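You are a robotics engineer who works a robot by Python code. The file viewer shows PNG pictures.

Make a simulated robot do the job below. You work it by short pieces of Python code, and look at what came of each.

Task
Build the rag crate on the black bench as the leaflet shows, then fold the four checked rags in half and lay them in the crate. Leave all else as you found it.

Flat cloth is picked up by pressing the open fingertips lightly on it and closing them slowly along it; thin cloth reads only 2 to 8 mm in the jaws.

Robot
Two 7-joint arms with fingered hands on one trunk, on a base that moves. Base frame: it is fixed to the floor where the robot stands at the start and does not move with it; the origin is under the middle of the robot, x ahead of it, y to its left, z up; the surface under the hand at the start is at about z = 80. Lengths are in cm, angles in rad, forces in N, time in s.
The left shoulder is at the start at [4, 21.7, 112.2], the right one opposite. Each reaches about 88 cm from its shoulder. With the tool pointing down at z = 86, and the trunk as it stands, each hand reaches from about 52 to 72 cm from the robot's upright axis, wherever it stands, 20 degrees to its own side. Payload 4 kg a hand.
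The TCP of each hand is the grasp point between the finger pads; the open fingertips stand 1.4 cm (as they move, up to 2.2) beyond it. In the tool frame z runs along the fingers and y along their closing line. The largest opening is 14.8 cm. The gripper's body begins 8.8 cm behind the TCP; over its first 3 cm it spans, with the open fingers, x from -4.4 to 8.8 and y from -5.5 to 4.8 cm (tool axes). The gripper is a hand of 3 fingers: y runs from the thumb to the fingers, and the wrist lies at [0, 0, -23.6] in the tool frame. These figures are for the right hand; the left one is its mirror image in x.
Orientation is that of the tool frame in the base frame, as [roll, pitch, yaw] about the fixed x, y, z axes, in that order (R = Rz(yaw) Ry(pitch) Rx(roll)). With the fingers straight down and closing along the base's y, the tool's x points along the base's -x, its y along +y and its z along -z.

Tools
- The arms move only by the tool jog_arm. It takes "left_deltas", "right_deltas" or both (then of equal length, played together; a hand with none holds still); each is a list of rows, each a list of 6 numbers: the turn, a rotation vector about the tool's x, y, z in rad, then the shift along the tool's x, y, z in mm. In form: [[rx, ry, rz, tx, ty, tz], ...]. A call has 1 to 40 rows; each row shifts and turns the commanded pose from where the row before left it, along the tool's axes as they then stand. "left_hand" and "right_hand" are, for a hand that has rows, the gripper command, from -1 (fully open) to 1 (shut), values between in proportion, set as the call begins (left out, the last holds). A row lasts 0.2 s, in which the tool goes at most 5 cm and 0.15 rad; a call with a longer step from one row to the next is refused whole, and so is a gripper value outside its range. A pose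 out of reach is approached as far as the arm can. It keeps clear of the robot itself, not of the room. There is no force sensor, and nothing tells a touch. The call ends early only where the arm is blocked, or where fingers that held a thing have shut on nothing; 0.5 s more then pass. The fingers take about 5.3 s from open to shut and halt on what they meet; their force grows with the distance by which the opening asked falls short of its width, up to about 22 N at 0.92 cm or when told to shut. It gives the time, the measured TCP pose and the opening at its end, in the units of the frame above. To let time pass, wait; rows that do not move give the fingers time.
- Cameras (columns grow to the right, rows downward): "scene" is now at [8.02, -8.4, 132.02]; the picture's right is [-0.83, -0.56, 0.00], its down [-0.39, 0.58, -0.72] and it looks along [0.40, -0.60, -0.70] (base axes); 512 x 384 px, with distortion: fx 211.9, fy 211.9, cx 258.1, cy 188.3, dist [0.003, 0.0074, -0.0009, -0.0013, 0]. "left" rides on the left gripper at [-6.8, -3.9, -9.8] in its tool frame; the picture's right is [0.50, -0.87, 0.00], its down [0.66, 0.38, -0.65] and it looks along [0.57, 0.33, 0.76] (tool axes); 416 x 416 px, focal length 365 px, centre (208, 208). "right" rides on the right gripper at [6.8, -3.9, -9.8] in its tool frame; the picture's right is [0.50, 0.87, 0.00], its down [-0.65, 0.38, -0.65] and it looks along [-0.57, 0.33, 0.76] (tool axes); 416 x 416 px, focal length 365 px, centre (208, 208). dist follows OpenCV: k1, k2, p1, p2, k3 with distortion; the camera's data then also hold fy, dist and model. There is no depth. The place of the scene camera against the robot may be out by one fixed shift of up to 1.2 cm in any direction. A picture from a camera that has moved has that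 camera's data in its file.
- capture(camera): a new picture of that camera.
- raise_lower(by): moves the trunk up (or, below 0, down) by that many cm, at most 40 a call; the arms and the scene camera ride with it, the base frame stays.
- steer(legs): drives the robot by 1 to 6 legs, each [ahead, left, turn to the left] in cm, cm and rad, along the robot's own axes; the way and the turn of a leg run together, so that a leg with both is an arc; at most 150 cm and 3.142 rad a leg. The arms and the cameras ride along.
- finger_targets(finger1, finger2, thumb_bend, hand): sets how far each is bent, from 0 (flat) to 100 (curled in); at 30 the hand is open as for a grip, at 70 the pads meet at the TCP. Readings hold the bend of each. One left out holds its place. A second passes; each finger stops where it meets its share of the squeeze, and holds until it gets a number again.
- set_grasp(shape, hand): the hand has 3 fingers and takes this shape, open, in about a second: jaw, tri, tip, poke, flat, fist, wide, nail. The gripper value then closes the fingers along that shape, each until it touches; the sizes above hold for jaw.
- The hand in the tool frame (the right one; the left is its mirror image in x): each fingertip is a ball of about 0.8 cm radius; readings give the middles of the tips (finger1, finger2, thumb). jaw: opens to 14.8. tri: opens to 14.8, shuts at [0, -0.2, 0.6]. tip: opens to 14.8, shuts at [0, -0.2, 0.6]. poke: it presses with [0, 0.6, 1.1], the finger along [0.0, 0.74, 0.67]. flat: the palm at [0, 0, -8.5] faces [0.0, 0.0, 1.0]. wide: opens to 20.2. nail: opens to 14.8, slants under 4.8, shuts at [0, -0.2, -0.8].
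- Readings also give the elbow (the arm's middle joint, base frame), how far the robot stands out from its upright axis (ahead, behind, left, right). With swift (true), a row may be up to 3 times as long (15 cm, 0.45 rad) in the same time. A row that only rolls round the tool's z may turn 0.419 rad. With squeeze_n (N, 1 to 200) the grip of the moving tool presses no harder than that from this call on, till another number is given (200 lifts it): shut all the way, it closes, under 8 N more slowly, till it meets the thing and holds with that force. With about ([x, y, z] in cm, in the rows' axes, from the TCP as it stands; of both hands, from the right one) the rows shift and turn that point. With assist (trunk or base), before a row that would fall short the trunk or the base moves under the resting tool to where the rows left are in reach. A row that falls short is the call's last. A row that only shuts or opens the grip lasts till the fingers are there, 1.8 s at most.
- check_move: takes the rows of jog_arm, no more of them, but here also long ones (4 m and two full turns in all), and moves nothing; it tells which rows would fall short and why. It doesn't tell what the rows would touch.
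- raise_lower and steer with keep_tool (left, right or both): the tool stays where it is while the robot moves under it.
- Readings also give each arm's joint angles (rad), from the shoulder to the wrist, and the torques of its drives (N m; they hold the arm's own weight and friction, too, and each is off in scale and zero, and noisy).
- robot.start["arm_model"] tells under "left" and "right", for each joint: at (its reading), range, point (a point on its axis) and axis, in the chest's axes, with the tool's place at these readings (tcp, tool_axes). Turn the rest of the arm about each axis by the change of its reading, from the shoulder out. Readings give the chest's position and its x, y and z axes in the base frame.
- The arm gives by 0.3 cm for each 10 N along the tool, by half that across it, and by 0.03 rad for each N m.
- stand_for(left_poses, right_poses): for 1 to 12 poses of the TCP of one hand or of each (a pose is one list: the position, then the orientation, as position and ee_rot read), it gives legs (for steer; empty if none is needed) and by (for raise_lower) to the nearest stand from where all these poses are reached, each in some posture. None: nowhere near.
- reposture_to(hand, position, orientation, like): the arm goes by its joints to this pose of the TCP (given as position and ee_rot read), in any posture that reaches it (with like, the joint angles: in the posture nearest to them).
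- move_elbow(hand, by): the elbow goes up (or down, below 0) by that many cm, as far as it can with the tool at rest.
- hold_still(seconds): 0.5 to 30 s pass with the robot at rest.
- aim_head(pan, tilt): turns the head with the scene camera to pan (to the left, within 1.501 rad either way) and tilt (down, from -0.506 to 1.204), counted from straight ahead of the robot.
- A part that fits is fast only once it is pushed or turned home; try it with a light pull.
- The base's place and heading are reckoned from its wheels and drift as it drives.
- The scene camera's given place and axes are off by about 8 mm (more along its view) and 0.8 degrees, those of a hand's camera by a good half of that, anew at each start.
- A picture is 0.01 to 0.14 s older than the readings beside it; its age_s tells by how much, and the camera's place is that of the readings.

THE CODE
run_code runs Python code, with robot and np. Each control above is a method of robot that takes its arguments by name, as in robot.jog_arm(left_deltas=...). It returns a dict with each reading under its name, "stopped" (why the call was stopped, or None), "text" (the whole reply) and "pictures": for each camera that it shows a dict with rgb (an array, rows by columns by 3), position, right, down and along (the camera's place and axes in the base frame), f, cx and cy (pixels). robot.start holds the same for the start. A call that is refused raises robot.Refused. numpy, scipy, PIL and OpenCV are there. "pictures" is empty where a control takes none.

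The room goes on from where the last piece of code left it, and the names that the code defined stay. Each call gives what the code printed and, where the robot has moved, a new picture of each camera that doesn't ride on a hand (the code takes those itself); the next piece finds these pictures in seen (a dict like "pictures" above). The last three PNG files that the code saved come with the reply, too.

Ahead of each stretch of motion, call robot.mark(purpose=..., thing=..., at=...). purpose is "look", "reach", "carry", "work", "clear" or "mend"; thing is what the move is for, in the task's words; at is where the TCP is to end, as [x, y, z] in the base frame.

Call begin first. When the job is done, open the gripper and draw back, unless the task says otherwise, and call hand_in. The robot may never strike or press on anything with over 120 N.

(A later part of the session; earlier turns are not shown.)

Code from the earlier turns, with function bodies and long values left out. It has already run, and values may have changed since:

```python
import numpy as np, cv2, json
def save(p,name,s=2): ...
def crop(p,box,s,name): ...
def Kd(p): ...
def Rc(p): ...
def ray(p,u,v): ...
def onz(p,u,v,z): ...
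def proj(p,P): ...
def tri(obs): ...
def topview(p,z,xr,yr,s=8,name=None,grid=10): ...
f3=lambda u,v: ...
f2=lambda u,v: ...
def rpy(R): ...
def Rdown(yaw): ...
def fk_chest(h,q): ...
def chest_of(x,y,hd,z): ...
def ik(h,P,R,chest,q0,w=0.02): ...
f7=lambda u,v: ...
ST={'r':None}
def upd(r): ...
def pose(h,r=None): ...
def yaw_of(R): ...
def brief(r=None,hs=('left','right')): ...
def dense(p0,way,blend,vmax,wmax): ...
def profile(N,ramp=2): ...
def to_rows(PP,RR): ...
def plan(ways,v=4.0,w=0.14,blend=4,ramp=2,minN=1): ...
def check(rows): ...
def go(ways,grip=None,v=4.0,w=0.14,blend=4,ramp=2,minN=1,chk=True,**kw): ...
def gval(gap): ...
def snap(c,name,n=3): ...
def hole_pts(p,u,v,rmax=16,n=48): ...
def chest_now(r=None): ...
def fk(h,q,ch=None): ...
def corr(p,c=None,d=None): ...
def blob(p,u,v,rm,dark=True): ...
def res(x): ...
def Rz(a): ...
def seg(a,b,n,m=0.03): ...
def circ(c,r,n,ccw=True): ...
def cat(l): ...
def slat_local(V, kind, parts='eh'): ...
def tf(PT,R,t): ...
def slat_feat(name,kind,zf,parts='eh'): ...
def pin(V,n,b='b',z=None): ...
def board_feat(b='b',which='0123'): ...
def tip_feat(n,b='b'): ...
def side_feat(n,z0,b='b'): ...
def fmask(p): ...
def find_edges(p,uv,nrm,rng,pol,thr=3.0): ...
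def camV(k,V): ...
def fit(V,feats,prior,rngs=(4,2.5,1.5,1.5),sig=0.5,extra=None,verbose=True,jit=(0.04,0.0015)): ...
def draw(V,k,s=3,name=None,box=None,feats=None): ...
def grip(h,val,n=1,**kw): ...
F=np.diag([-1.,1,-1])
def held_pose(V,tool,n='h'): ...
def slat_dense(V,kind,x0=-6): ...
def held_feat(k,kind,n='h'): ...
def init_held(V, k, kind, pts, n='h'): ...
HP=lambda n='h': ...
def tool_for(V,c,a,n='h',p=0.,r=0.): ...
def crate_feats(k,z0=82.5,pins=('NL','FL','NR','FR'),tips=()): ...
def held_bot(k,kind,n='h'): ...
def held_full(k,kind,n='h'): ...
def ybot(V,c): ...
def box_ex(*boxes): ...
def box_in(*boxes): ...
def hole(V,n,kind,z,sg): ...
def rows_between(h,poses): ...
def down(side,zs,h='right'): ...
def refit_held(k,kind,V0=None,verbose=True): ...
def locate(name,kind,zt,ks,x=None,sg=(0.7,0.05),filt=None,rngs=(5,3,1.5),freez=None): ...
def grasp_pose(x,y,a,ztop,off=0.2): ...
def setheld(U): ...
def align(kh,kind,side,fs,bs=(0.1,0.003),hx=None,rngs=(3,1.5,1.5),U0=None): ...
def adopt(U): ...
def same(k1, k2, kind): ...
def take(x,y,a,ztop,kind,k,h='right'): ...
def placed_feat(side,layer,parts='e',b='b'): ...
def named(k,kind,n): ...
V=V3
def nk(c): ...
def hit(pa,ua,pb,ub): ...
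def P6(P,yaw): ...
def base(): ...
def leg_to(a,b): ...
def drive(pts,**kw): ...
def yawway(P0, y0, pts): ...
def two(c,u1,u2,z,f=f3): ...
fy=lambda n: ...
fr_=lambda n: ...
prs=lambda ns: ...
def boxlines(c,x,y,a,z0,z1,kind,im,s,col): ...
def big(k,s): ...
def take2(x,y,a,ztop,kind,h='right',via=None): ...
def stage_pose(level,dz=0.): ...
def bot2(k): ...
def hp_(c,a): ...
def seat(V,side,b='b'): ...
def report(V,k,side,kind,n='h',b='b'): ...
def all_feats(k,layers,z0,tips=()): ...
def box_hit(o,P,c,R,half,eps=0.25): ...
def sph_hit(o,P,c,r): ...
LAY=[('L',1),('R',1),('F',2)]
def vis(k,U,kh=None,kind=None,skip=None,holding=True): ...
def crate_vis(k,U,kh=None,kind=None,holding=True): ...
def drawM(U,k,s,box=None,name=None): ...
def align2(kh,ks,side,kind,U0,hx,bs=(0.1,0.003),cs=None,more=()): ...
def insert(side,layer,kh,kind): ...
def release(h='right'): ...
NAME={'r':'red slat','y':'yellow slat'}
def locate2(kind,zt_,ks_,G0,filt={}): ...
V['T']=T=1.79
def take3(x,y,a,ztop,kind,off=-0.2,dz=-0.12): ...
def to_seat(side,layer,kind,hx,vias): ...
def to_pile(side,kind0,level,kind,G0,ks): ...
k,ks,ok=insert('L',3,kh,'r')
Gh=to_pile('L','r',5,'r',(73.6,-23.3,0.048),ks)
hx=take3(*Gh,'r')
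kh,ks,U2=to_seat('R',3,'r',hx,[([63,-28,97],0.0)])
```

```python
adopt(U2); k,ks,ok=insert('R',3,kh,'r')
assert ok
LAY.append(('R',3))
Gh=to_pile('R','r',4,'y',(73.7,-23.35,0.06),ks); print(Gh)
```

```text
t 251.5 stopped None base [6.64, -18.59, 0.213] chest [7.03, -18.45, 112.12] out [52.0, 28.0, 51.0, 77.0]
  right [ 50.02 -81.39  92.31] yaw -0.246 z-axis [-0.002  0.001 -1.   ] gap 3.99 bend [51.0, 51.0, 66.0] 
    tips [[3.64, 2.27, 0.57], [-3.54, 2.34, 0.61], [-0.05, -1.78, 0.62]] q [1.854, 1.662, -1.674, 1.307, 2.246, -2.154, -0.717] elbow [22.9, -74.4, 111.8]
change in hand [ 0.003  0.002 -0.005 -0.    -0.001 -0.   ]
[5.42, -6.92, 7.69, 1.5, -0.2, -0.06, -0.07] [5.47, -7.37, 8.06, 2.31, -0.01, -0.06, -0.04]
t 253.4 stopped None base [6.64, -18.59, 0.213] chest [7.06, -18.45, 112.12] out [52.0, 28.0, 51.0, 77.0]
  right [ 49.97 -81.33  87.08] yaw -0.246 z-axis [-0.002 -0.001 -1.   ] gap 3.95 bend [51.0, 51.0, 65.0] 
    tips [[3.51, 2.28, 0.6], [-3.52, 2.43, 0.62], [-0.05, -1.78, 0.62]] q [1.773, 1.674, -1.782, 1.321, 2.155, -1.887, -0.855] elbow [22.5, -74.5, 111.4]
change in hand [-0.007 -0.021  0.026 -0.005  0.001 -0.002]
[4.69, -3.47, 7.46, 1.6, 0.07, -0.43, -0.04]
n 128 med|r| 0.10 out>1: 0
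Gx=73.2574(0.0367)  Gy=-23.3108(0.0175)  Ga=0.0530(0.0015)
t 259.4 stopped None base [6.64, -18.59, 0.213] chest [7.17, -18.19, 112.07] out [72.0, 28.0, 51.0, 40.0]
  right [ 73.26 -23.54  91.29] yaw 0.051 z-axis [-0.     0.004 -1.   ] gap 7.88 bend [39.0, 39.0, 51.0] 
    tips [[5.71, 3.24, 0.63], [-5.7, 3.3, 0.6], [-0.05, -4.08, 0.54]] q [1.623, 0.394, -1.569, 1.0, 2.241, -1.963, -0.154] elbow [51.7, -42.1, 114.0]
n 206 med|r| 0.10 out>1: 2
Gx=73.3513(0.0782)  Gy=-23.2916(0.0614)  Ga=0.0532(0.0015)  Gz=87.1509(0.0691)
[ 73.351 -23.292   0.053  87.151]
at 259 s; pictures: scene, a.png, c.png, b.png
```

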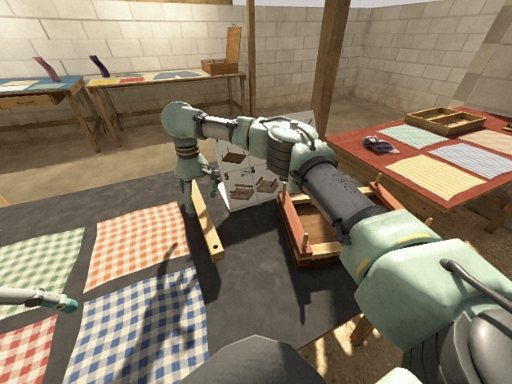

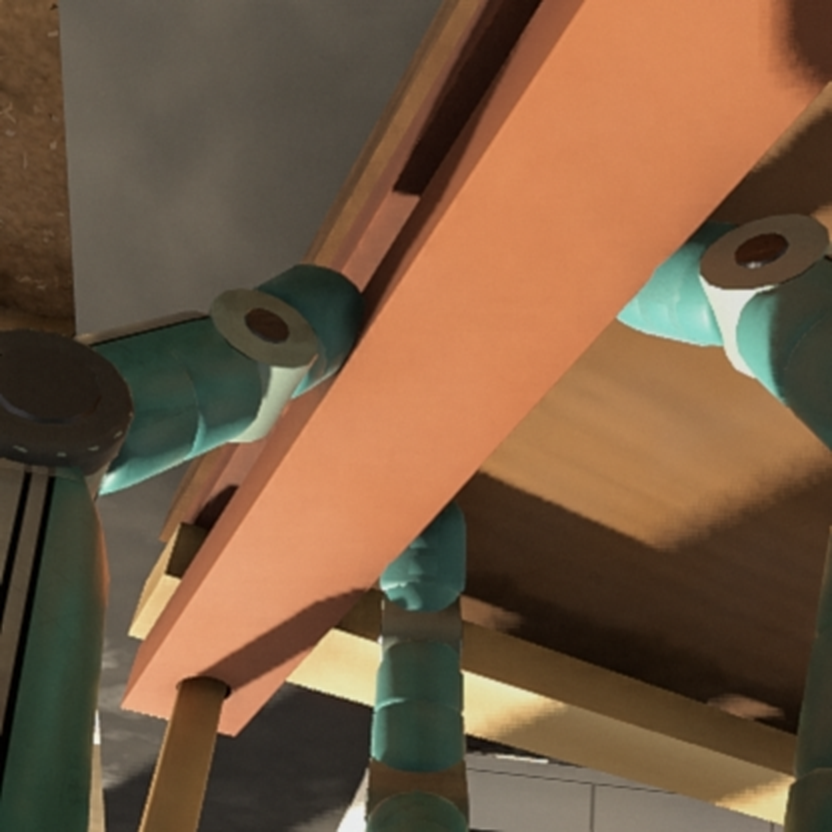

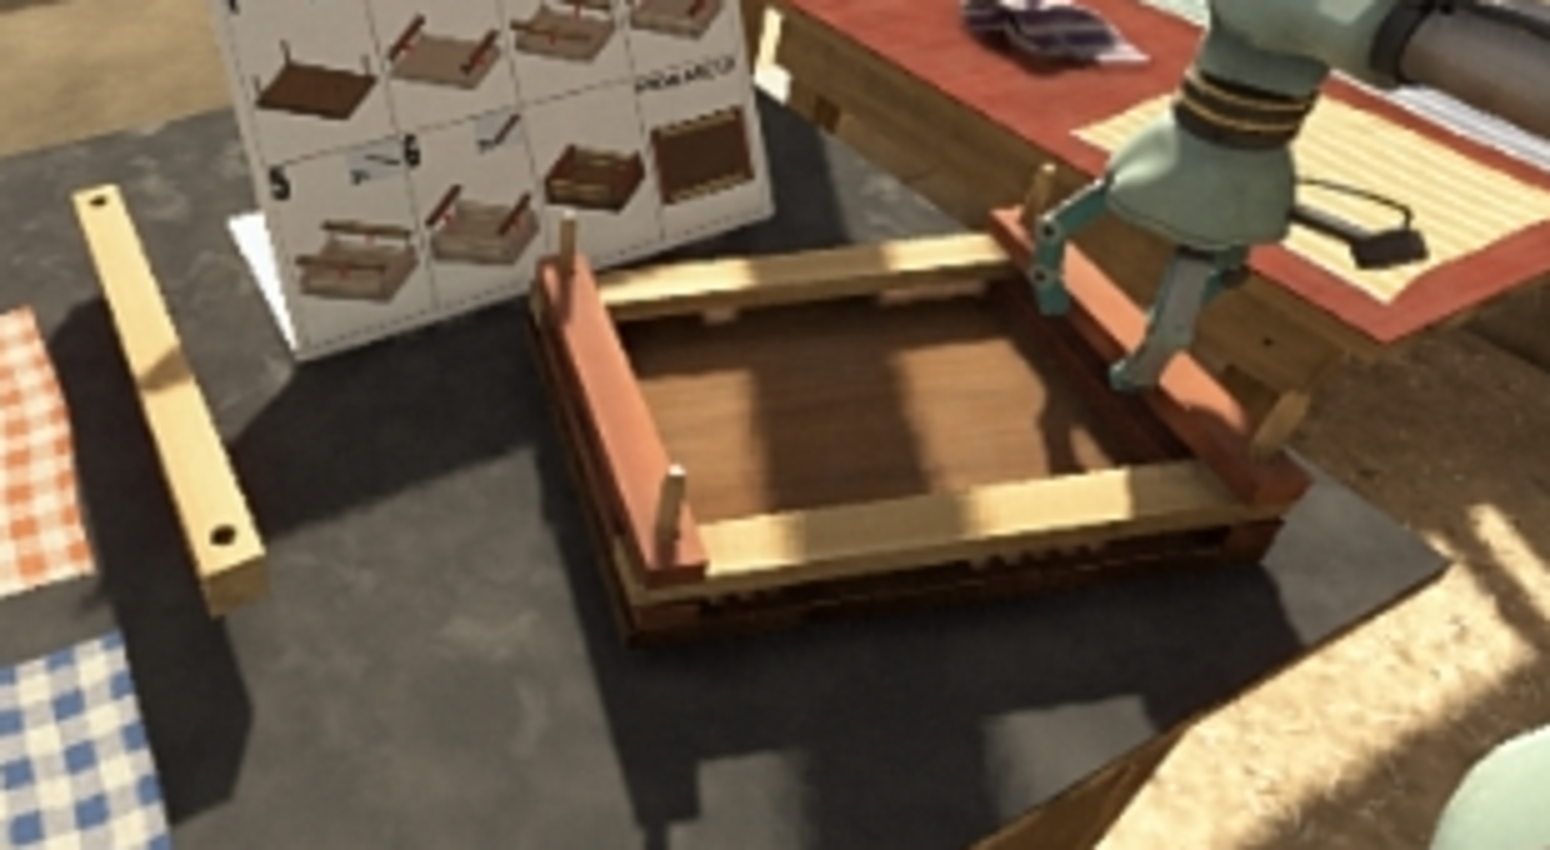

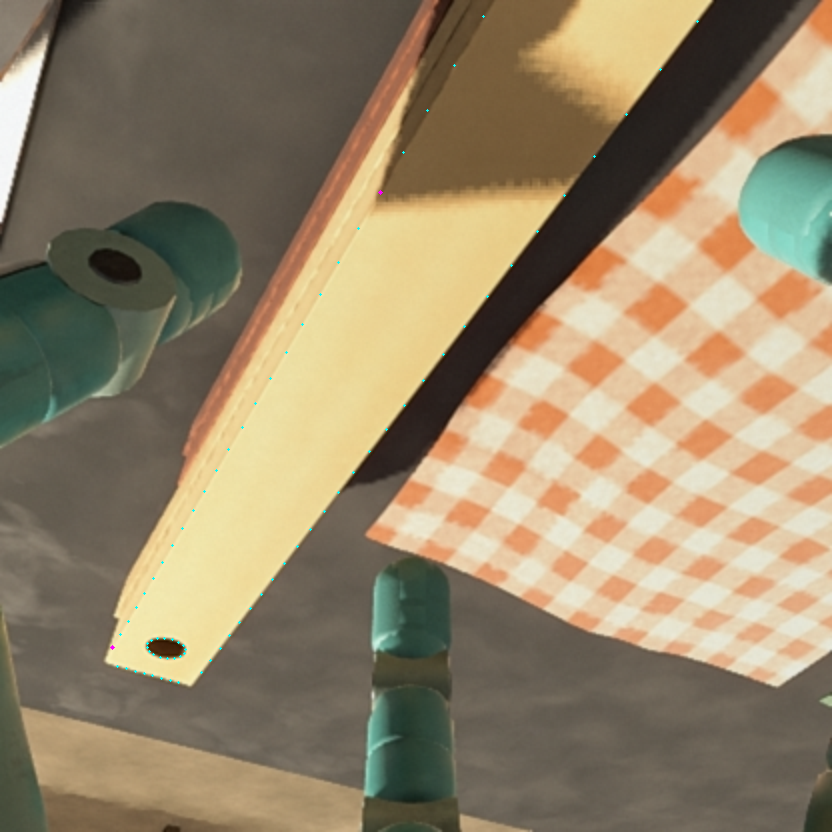

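```python
import inspect
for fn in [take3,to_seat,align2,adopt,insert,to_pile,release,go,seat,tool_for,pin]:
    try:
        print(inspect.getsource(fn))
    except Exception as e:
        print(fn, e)
print(Gh, LAY, V)
print(pose('right'))
```

```text
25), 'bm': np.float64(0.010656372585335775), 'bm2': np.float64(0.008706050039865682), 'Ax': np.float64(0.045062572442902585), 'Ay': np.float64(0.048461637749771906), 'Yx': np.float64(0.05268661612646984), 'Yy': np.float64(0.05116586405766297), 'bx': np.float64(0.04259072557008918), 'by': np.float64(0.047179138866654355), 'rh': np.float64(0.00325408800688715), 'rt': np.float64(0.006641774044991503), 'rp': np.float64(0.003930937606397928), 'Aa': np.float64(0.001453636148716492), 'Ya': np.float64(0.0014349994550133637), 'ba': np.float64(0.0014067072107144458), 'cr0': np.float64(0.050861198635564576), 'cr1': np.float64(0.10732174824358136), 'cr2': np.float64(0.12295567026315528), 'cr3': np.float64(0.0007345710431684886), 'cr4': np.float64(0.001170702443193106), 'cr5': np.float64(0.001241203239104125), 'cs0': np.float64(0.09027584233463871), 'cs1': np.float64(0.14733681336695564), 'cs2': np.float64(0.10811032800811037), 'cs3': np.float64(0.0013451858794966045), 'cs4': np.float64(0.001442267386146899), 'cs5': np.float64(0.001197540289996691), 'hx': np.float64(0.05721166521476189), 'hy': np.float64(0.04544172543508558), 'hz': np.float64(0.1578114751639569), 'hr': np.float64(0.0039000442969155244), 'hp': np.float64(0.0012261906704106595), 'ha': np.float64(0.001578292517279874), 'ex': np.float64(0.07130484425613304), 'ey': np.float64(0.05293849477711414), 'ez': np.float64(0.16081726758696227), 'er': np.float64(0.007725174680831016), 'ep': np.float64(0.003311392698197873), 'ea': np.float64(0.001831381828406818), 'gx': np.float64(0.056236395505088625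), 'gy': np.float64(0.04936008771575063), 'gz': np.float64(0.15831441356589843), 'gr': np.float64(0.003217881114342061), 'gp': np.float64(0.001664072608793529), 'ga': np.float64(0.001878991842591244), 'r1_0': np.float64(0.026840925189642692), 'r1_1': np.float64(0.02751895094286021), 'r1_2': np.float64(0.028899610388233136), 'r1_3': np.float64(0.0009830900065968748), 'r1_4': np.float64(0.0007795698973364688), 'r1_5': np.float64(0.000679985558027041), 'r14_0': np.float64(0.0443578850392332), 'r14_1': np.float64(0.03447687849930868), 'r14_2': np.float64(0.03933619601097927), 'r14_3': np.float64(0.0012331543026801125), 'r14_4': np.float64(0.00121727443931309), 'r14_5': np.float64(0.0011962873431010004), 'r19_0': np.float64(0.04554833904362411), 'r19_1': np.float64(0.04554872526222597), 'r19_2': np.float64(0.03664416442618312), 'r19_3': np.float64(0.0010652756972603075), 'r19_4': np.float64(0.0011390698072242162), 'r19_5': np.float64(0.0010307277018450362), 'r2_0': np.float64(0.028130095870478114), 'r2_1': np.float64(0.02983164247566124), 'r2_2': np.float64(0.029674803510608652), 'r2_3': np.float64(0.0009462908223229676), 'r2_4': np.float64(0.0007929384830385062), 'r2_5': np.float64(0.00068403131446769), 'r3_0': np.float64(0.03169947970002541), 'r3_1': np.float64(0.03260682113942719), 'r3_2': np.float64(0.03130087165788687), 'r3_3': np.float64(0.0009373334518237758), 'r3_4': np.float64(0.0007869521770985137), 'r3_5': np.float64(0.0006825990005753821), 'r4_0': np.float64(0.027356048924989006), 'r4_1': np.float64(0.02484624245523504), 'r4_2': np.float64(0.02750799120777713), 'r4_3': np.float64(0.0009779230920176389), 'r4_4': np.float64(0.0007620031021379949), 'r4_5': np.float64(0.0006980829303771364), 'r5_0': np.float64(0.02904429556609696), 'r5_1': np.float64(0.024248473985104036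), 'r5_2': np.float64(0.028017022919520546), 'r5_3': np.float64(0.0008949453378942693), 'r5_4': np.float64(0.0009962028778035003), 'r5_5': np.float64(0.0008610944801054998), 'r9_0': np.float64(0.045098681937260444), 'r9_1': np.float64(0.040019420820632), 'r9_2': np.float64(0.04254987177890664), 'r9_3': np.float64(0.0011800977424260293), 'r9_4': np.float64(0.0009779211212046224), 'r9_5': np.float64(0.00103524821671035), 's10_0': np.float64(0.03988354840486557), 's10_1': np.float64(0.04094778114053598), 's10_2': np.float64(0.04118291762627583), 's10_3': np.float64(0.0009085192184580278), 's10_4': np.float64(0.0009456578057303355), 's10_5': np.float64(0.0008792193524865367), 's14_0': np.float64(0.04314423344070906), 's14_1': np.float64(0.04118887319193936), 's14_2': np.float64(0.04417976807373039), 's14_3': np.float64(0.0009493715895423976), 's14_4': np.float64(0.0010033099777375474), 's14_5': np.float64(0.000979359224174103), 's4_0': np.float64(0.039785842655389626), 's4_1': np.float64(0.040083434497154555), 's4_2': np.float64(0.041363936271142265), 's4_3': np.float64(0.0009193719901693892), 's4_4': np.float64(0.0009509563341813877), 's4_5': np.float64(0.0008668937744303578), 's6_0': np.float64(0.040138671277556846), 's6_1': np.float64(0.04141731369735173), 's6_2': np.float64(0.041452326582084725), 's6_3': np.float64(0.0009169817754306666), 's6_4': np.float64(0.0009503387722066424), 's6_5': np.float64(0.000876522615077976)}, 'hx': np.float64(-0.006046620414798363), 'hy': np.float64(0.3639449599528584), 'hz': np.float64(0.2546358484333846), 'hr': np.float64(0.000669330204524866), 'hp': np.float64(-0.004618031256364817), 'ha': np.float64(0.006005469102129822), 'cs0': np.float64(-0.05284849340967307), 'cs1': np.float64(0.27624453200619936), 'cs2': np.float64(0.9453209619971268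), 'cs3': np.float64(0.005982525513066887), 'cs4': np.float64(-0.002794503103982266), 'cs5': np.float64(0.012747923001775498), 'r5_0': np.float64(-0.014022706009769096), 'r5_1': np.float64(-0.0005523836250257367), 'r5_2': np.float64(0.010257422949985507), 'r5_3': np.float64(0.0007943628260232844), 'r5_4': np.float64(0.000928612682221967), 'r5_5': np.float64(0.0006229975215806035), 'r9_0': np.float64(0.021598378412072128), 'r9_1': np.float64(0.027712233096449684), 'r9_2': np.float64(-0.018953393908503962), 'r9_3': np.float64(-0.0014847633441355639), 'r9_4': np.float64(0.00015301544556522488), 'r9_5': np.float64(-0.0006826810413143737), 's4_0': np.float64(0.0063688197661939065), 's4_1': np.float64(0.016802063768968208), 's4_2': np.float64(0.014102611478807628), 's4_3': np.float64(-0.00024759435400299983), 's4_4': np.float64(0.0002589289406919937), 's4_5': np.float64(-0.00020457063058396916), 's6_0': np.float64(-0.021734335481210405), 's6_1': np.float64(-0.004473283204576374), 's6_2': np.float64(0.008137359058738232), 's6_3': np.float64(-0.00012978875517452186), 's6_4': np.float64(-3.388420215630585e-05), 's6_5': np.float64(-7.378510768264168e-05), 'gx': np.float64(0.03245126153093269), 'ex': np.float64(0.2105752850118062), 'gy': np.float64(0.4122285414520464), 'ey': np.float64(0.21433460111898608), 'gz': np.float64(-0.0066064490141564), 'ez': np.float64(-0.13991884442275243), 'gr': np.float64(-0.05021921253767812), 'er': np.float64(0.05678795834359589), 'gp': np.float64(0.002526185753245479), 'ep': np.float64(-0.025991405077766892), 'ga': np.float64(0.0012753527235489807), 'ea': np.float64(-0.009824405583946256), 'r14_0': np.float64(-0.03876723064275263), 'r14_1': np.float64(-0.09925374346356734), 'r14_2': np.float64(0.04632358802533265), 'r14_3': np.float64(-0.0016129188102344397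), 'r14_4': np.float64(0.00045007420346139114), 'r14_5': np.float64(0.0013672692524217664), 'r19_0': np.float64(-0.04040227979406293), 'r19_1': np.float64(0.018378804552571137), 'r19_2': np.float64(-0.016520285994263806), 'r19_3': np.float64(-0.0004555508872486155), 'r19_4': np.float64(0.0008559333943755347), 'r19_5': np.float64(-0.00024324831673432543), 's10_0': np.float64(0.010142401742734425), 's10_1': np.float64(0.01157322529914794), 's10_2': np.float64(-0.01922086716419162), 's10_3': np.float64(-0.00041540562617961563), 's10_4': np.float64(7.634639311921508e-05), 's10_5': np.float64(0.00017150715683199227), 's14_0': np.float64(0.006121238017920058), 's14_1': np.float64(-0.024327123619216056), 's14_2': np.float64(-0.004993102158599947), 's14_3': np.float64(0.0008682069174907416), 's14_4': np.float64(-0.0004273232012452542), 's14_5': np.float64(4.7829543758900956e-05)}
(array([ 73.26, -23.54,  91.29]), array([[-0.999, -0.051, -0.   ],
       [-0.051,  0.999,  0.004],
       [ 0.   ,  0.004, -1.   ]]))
at 259 s; pictures: none, as the robot has not moved
```

```python
robot.mark(purpose="reach", thing="yellow slat", at=[73.35,-23.3,87.0])
hx=take3(*Gh,'y')
print('hx',hx)
kh,ks,U2=to_seat('F',4,'y',hx,[([60,-28,97],0.2),([58,-50,97],1.0)])
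print(kh,ks)
```

```text
t 262.0 stopped None base [6.64, -18.59, 0.213] chest [7.18, -18.19, 112.07] out [71.0, 28.0, 51.0, 39.0]
  right [ 73.42 -23.52  87.05] yaw 0.060 z-axis [-0.002  0.001 -1.   ] gap 3.95 bend [52.0, 51.0, 66.0] 
    tips [[3.49, 2.35, 0.56], [-3.45, 2.47, 0.6], [-0.05, -1.91, 0.81]] q [1.546, 0.389, -1.557, 0.986, 2.157, -1.894, -0.208] elbow [51.7, -41.9, 111.3]
n 91 med|r| 0.10 out>1: 2
hx=-0.0612(0.0789)  hy=0.3593(0.0147)  hz=0.1428(0.0362)  hr=-0.0052(0.0081)  hp=-0.0062(0.0019)  ha=0.0096(0.0009)
hx -0.05519864361093591
t 267.0 stopped None base [6.64, -18.59, 0.213] chest [7.11, -18.39, 112.07] out [53.0, 28.0, 51.0, 71.0]
  right [ 64.91 -67.07  94.74] yaw 1.316 z-axis [-0.007 -0.011 -1.   ] gap 3.92 bend [52.0, 51.0, 66.0] 
    tips [[3.49, 2.35, 0.56], [-3.51, 2.44, 0.74], [-0.02, -1.77, 0.71]] q [1.466, 1.211, -1.162, 1.168, 2.265, -2.337, -1.878] elbow [37.5, -67.7, 111.7]
r92 s93
n 640 med|r| 0.19 out>1: 23
hx=0.0116(0.0582)  hy=0.3098(0.0456)  hz=0.1594(0.0235)  hr=-0.0316(0.0044)  hp=-0.0036(0.0013)  ha=0.0116(0.0014)  bx=54.0320(0.0486)  by=-64.5675(0.0462)  ba=-0.2385(0.0012)
FR hole(bottom)-tip along,left,up [0.143 0.186 1.029]
FL hole(bottom)-tip along,left,up [0.141 0.015 0.746]
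slat rpy [-0.028  0.008 -0.005]
r92 s93
at 267 s; pictures: scene, b.png, a.png, c.png
```

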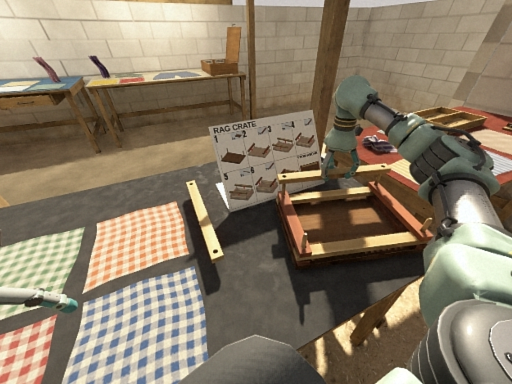

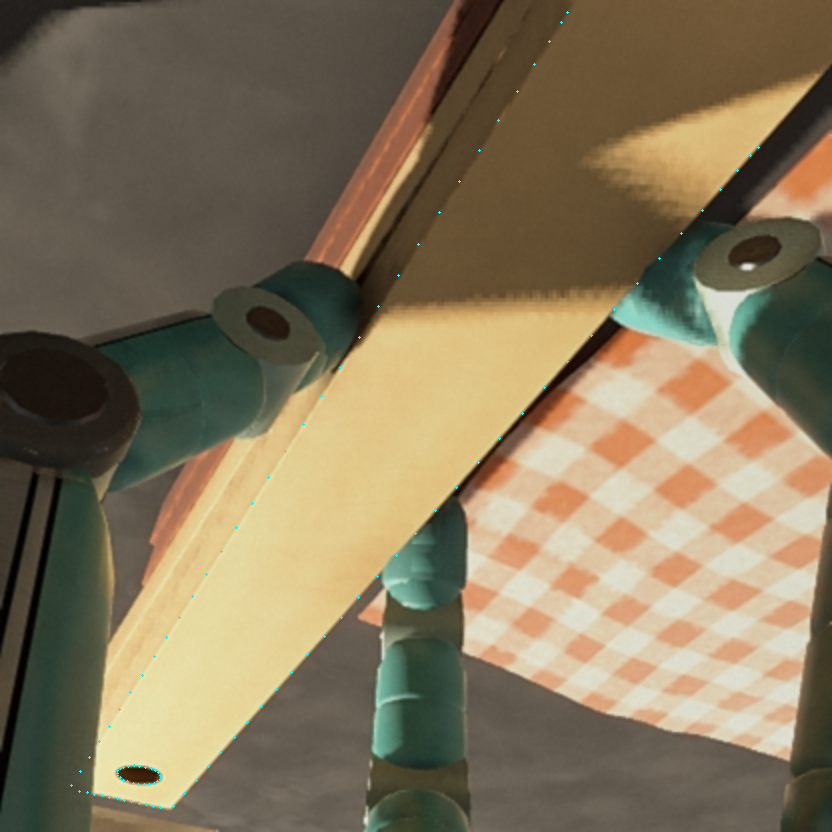

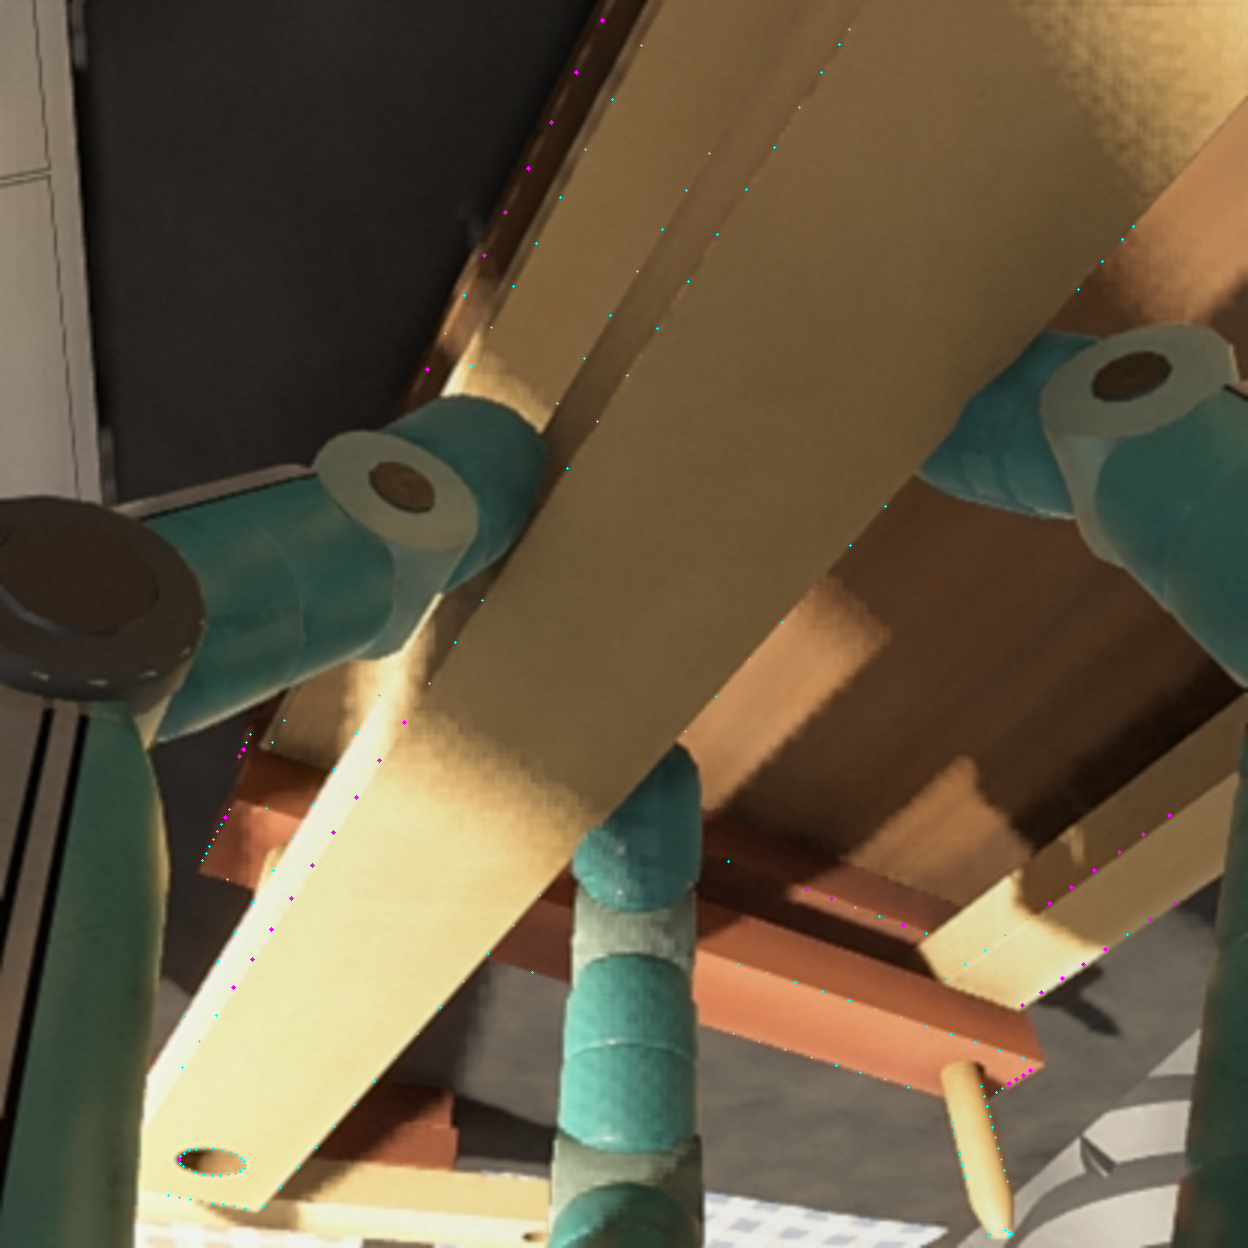

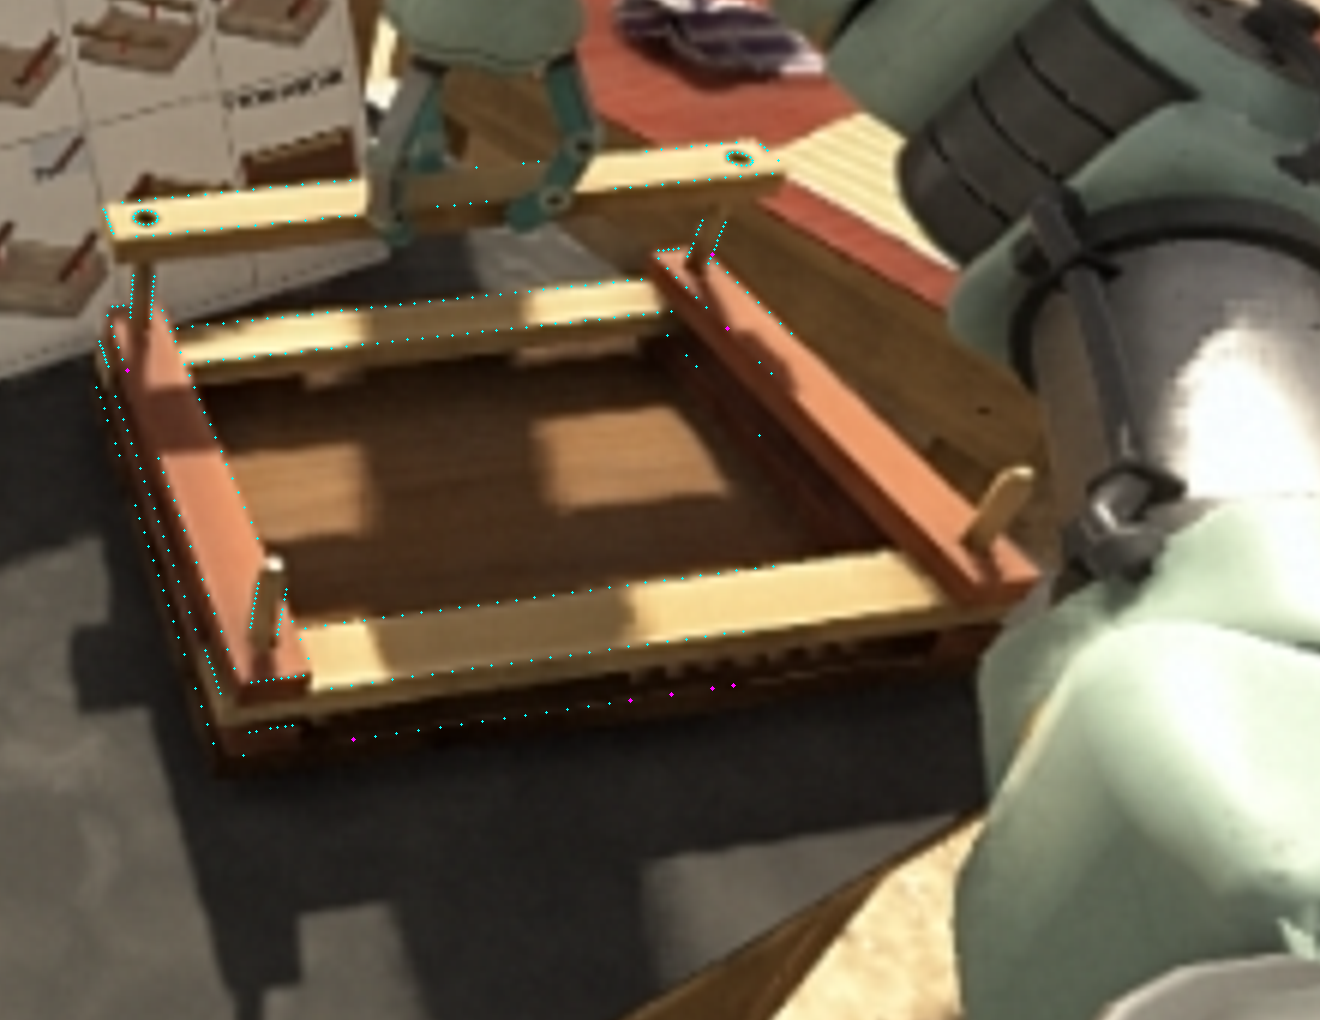

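```python
adopt(U2); k,ks,ok=insert('F',4,kh,'y'); assert ok
LAY.append(('F',4)); Gh=to_pile('F','y',3,'y',(73.4,-23.4,0.05),ks); print(Gh)
```

```text
t 268.8 stopped None base [6.64, -18.59, 0.213] chest [7.12, -18.4, 112.07] out [53.0, 28.0, 51.0, 71.0]
  right [ 65.07 -67.28  92.31] yaw 1.325 z-axis [-0.029  0.007 -1.   ] gap 3.92 bend [52.0, 51.0, 66.0] 
    tips [[3.49, 2.35, 0.56], [-3.51, 2.44, 0.74], [-0.02, -1.77, 0.71]] q [1.405, 1.197, -1.143, 1.121, 2.232, -2.281, -1.955] elbow [37.8, -67.4, 110.8]
change in hand [-0.063 -0.012  0.022  0.002  0.001 -0.004]
[16.42, 3.22, 7.76, 2.56, -0.18, 0.0, -0.12] [17.11, 1.94, 7.32, 2.64, -0.04, -0.17, -0.03]
t 270.2 stopped None base [6.64, -18.59, 0.213] chest [7.12, -18.39, 112.07] out [53.0, 28.0, 51.0, 71.0]
  right [ 64.94 -67.23  89.02] yaw 1.323 z-axis [-0.034  0.003 -0.999] gap 3.92 bend [52.0, 51.0, 66.0] 
    tips [[3.49, 2.35, 0.56], [-3.51, 2.44, 0.74], [-0.05, -1.95, 0.73]] q [1.312, 1.201, -1.124, 1.134, 2.164, -2.171, -2.016] elbow [37.5, -67.6, 109.4]
change in hand [-0.088 -0.016  0.03   0.    -0.004 -0.003]
[15.37, 6.63, 7.37, 3.03, -0.13, -0.14, -0.05]
n 128 med|r| 0.10 out>1: 0
Gx=73.2446(0.0383)  Gy=-23.3646(0.0175)  Ga=0.0457(0.0015)
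t 275.5 stopped None base [6.64, -18.59, 0.213] chest [7.17, -18.18, 112.08] out [72.0, 28.0, 51.0, 40.0]
  right [ 73.46 -23.58  89.41] yaw 0.042 z-axis [ 0.003  0.001 -1.   ] gap 7.88 bend [39.0, 39.0, 51.0] 
    tips [[5.74, 3.26, 0.59], [-5.7, 3.27, 0.64], [-0.07, -4.06, 0.59]] q [1.595, 0.393, -1.583, 0.995, 2.206, -1.918, -0.173] elbow [51.7, -42.0, 113.0]
n 205 med|r| 0.10 out>1: 1
Gx=73.2973(0.0790)  Gy=-23.3746(0.0614)  Ga=0.0458(0.0015)  Gz=85.4181(0.0693)
[ 73.297 -23.375   0.046  85.418]
at 275 s; pictures: scene, a.png, c.png, b.png
```

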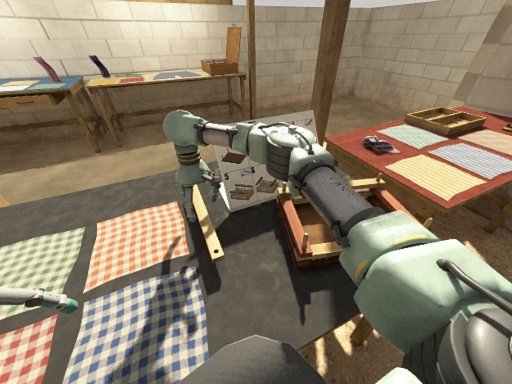

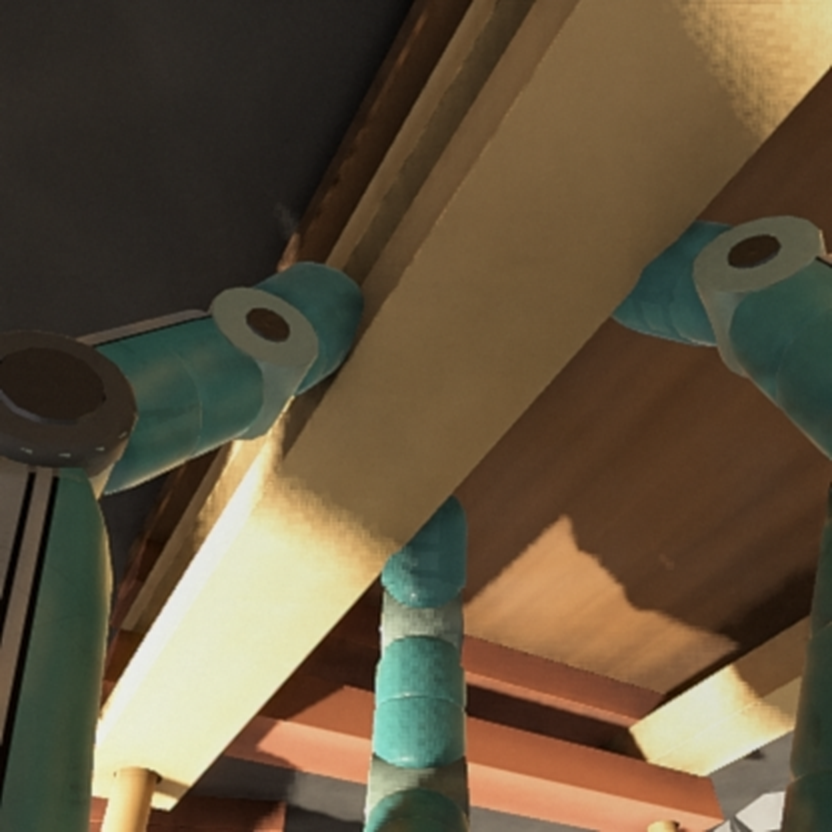

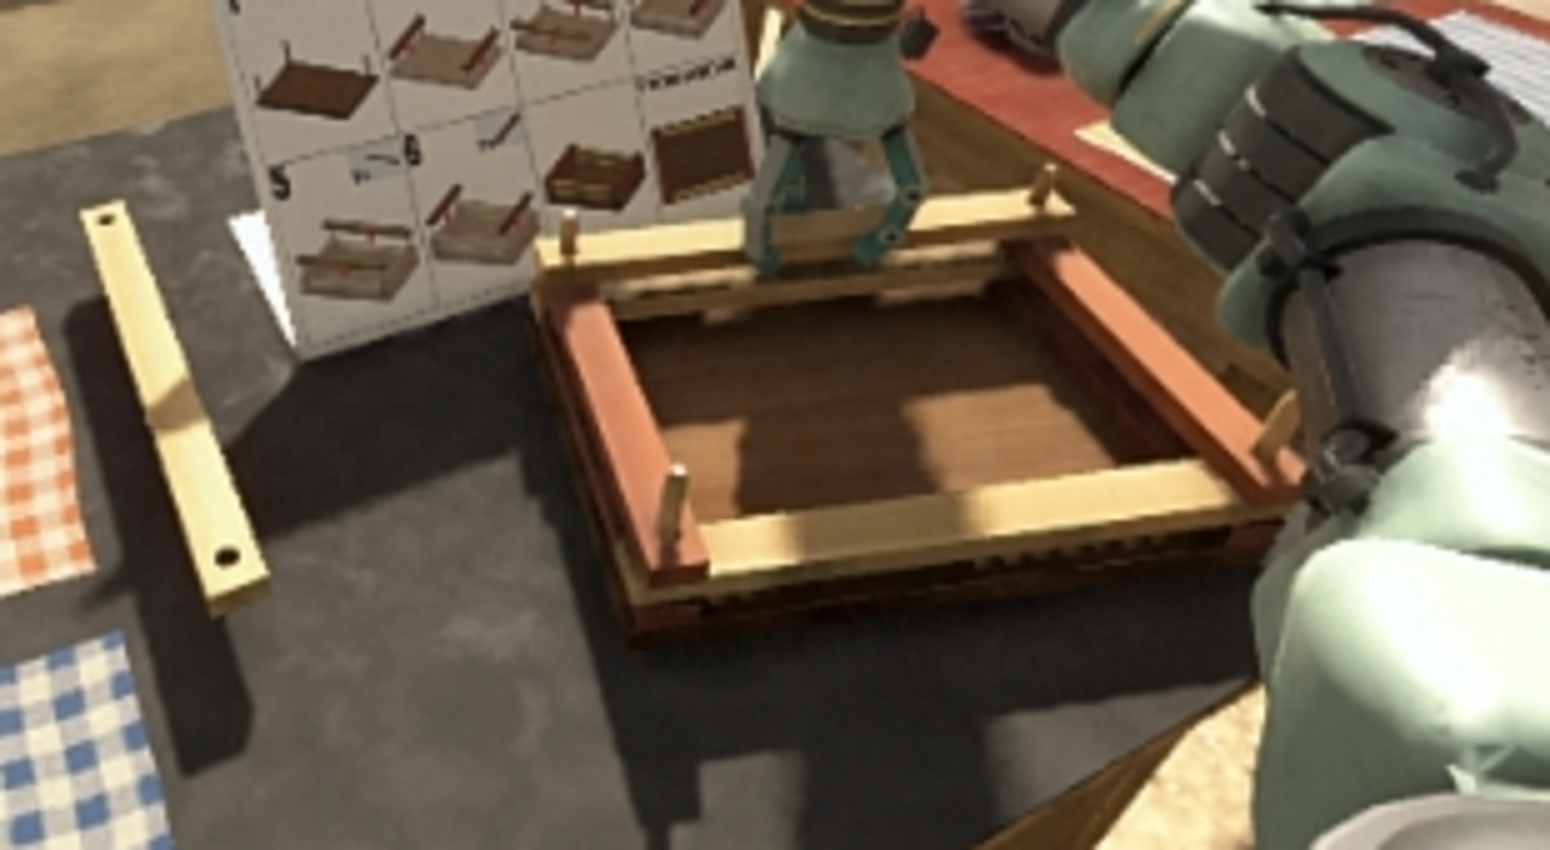

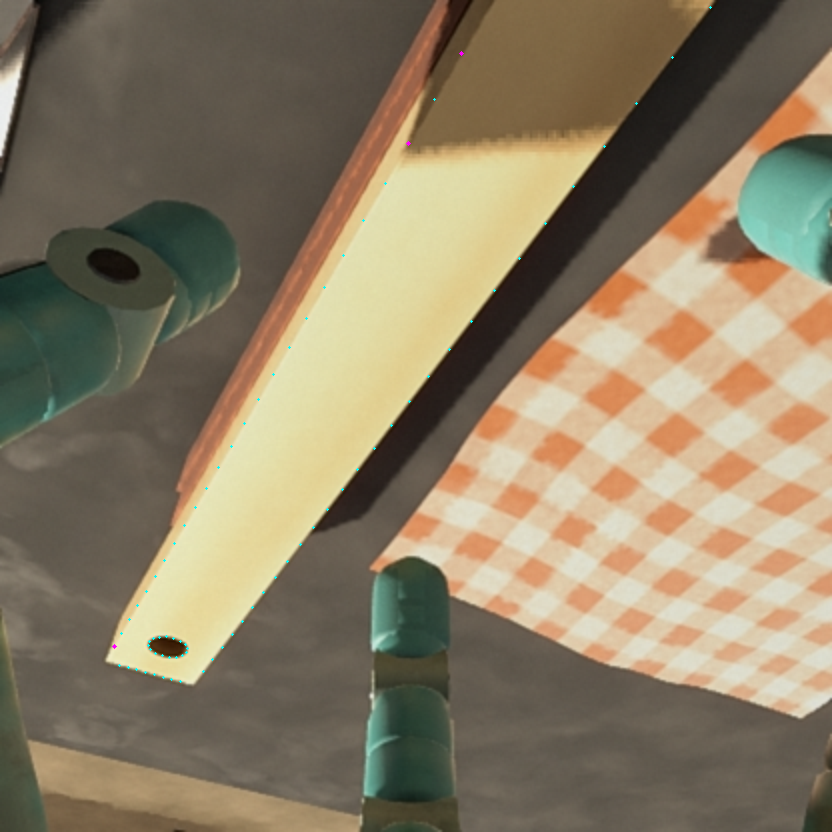

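```python
print(seat(V,'N'),seat(V,'n'),seat(V,'F'))
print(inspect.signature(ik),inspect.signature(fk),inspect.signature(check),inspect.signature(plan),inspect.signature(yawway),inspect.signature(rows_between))
for j in robot.start['arm_model']['right']['joints'] if isinstance(robot.start['arm_model']['right'],dict) and 'joints' in robot.start['arm_model']['right'] else []:
    print(j)
print(type(robot.start['arm_model']['right']))
print(robot.start['arm_model'])
import dis
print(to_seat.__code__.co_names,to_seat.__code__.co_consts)
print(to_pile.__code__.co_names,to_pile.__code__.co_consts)
```

```text
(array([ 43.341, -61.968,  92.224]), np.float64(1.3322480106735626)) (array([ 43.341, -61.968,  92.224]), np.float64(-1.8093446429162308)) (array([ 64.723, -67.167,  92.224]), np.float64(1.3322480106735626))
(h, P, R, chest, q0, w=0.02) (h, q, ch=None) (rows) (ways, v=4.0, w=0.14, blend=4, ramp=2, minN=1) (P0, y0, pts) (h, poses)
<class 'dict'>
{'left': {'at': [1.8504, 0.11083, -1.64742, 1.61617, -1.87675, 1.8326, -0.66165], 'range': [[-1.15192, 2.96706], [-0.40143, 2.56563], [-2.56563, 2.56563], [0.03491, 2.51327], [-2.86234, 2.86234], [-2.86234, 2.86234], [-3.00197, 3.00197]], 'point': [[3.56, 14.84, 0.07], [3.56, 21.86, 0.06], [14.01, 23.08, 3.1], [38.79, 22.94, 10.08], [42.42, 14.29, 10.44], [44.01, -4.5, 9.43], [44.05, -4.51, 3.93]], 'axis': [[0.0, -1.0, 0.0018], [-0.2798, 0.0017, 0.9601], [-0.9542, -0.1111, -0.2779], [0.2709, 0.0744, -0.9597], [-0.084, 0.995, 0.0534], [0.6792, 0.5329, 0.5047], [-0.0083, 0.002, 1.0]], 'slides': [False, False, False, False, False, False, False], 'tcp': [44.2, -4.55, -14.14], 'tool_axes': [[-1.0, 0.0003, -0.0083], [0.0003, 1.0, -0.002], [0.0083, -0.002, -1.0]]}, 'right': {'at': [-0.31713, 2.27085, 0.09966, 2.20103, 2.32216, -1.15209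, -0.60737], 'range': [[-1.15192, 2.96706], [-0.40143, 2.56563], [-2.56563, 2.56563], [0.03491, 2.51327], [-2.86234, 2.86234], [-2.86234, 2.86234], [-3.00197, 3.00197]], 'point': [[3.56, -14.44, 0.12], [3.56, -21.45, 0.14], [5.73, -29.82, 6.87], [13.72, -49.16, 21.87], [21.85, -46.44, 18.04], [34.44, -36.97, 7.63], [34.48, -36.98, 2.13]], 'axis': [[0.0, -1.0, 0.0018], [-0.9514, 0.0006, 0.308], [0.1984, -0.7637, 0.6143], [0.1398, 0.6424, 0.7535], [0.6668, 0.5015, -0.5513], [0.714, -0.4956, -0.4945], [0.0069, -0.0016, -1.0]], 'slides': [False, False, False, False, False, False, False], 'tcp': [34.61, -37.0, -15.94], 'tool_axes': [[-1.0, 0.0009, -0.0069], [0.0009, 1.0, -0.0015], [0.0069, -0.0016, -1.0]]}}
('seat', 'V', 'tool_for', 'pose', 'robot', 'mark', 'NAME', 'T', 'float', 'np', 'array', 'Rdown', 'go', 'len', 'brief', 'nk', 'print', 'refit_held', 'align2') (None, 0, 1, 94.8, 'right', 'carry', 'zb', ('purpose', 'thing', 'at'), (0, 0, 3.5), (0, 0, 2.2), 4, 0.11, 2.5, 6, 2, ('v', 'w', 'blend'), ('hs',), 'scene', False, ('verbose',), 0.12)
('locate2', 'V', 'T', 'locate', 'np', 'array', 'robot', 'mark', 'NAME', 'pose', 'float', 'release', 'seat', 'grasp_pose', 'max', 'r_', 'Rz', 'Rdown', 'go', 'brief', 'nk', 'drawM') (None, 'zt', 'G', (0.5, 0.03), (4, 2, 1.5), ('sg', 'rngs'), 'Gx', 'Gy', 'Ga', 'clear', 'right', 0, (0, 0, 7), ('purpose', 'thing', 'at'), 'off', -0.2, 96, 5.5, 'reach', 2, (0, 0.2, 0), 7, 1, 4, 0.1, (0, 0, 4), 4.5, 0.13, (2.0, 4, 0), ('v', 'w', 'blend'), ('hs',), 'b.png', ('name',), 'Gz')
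at 275 s; pictures: none, as the robot has not moved
```

```python
ch=chest_now() if callable(chest_now) else None
q=np.array([1.595, 0.393, -1.583, 0.995, 2.206, -1.918, -0.173])
for name,yawN in (('N',1.332),('n',-1.809)):
    qq=q.copy()
    pts=[([73.4,-23.4,90],0.04),([60,-28,97],0.15*yawN),([50,-48,97],0.7*yawN),([43.3,-62,95],yawN),([43.3,-62,89],yawN)]
    for P,a in pts:
        r=ik('right',np.array(P,float),Rdown(a),ch,qq)
        qq=np.array(r[0]) if isinstance(r,tuple) else r
        print(name,P,np.round(qq,2), r[1:] if isinstance(r,tuple) else '')
```

```text
N [73.4, -23.4, 90] [ 1.6   0.38 -1.58  0.95  2.22 -1.93 -0.19] (np.float64(3.3608464663333272e-06),)
N [60, -28, 97] [ 1.81  0.71 -1.66  1.73  2.4  -1.96  0.1 ] (np.float64(2.6359962983817622e-05),)
N [50, -48, 97] [ 1.81  1.34 -1.55  2.14  2.52 -2.18 -0.7 ] (np.float64(3.159777068203755e-05),)
N [43.3, -62, 95] [ 1.91  1.76 -1.62  2.13  2.53 -2.33 -1.44] (np.float64(3.0718016710374695e-05),)
N [43.3, -62, 89] [ 1.93  1.79 -1.85  2.15  2.25 -2.07 -1.62] (np.float64(2.0271848689037304e-05),)
n [73.4, -23.4, 90] [ 1.6   0.38 -1.58  0.95  2.22 -1.93 -0.19] (np.float64(3.3608464663333272e-06),)
n [60, -28, 97] [ 1.89  0.7  -1.77  1.73  2.4  -1.86  0.51] (np.float64(3.598283791918718e-05),)
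n [50, -48, 97] [ 2.14  1.32 -1.93  2.14  2.46 -2.03  1.39] (np.float64(3.5545340228371165e-05),)
n [43.3, -62, 95] [ 2.02  1.76 -1.71  2.13  2.56 -2.38  1.74] (np.float64(2.4605487936474237e-05),)
n [43.3, -62, 89] [ 2.06  1.8  -1.94  2.15  2.27 -2.13  1.56] (np.float64(1.985984547677616e-05),)
at 275 s; pictures: none, as the robot has not moved
```

```python
hx=take3(*Gh,'y')
kh,ks,U2=to_seat('N',4,'y',hx,[([60,-27,97],0.2),([50,-47,97],0.95)])
print(kh,ks)
```

```text
t 278.0 stopped None base [6.64, -18.59, 0.213] chest [7.17, -18.19, 112.08] out [71.0, 28.0, 51.0, 39.0]
  right [ 73.31 -23.66  85.3 ] yaw 0.051 z-axis [-0.007  0.001 -1.   ] gap 3.99 bend [52.0, 51.0, 66.0] 
    tips [[3.52, 2.25, 0.65], [-3.5, 2.39, 0.59], [0.01, -1.9, 0.78]] q [1.522, 0.389, -1.571, 0.983, 2.136, -1.855, -0.222] elbow [51.7, -41.9, 110.5]
n 92 med|r| 0.10 out>1: 1
hx=-0.0293(0.0789)  hy=0.3633(0.0141)  hz=0.1042(0.0358)  hr=-0.0077(0.0081)  hp=-0.0127(0.0019)  ha=0.0049(0.0009)
t 283.0 stopped None base [6.64, -18.59, 0.213] chest [7.0, -18.4, 112.08] out [52.0, 28.0, 51.0, 65.0]
  right [ 43.44 -61.83  94.53] yaw 1.325 z-axis [-0.01  -0.012 -1.   ] gap 3.95 bend [52.0, 52.0, 66.0] 
    tips [[3.52, 2.25, 0.65], [-3.52, 2.3, 0.57], [0.01, -1.9, 0.78]] q [1.724, 1.749, -1.477, 2.149, 2.498, -2.269, -1.447] elbow [19.7, -75.0, 111.9]
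r99 s100
n 562 med|r| 0.20 out>1: 4
hx=0.0765(0.0543)  hy=0.3125(0.0455)  hz=0.2151(0.0249)  hr=-0.0264(0.0038)  hp=-0.0182(0.0015)  ha=0.0064(0.0016)  bx=54.0218(0.0513)  by=-64.5663(0.0539)  ba=-0.2403(0.0016)
NR hole(bottom)-tip along,left,up [0.228 0.194 0.66 ]
NL hole(bottom)-tip along,left,up [0.228 0.209 0.805]
slat rpy [-0.02  -0.004  0.   ]
r99 s100
at 283 s; pictures: scene, b.png, a.png, c.png
```

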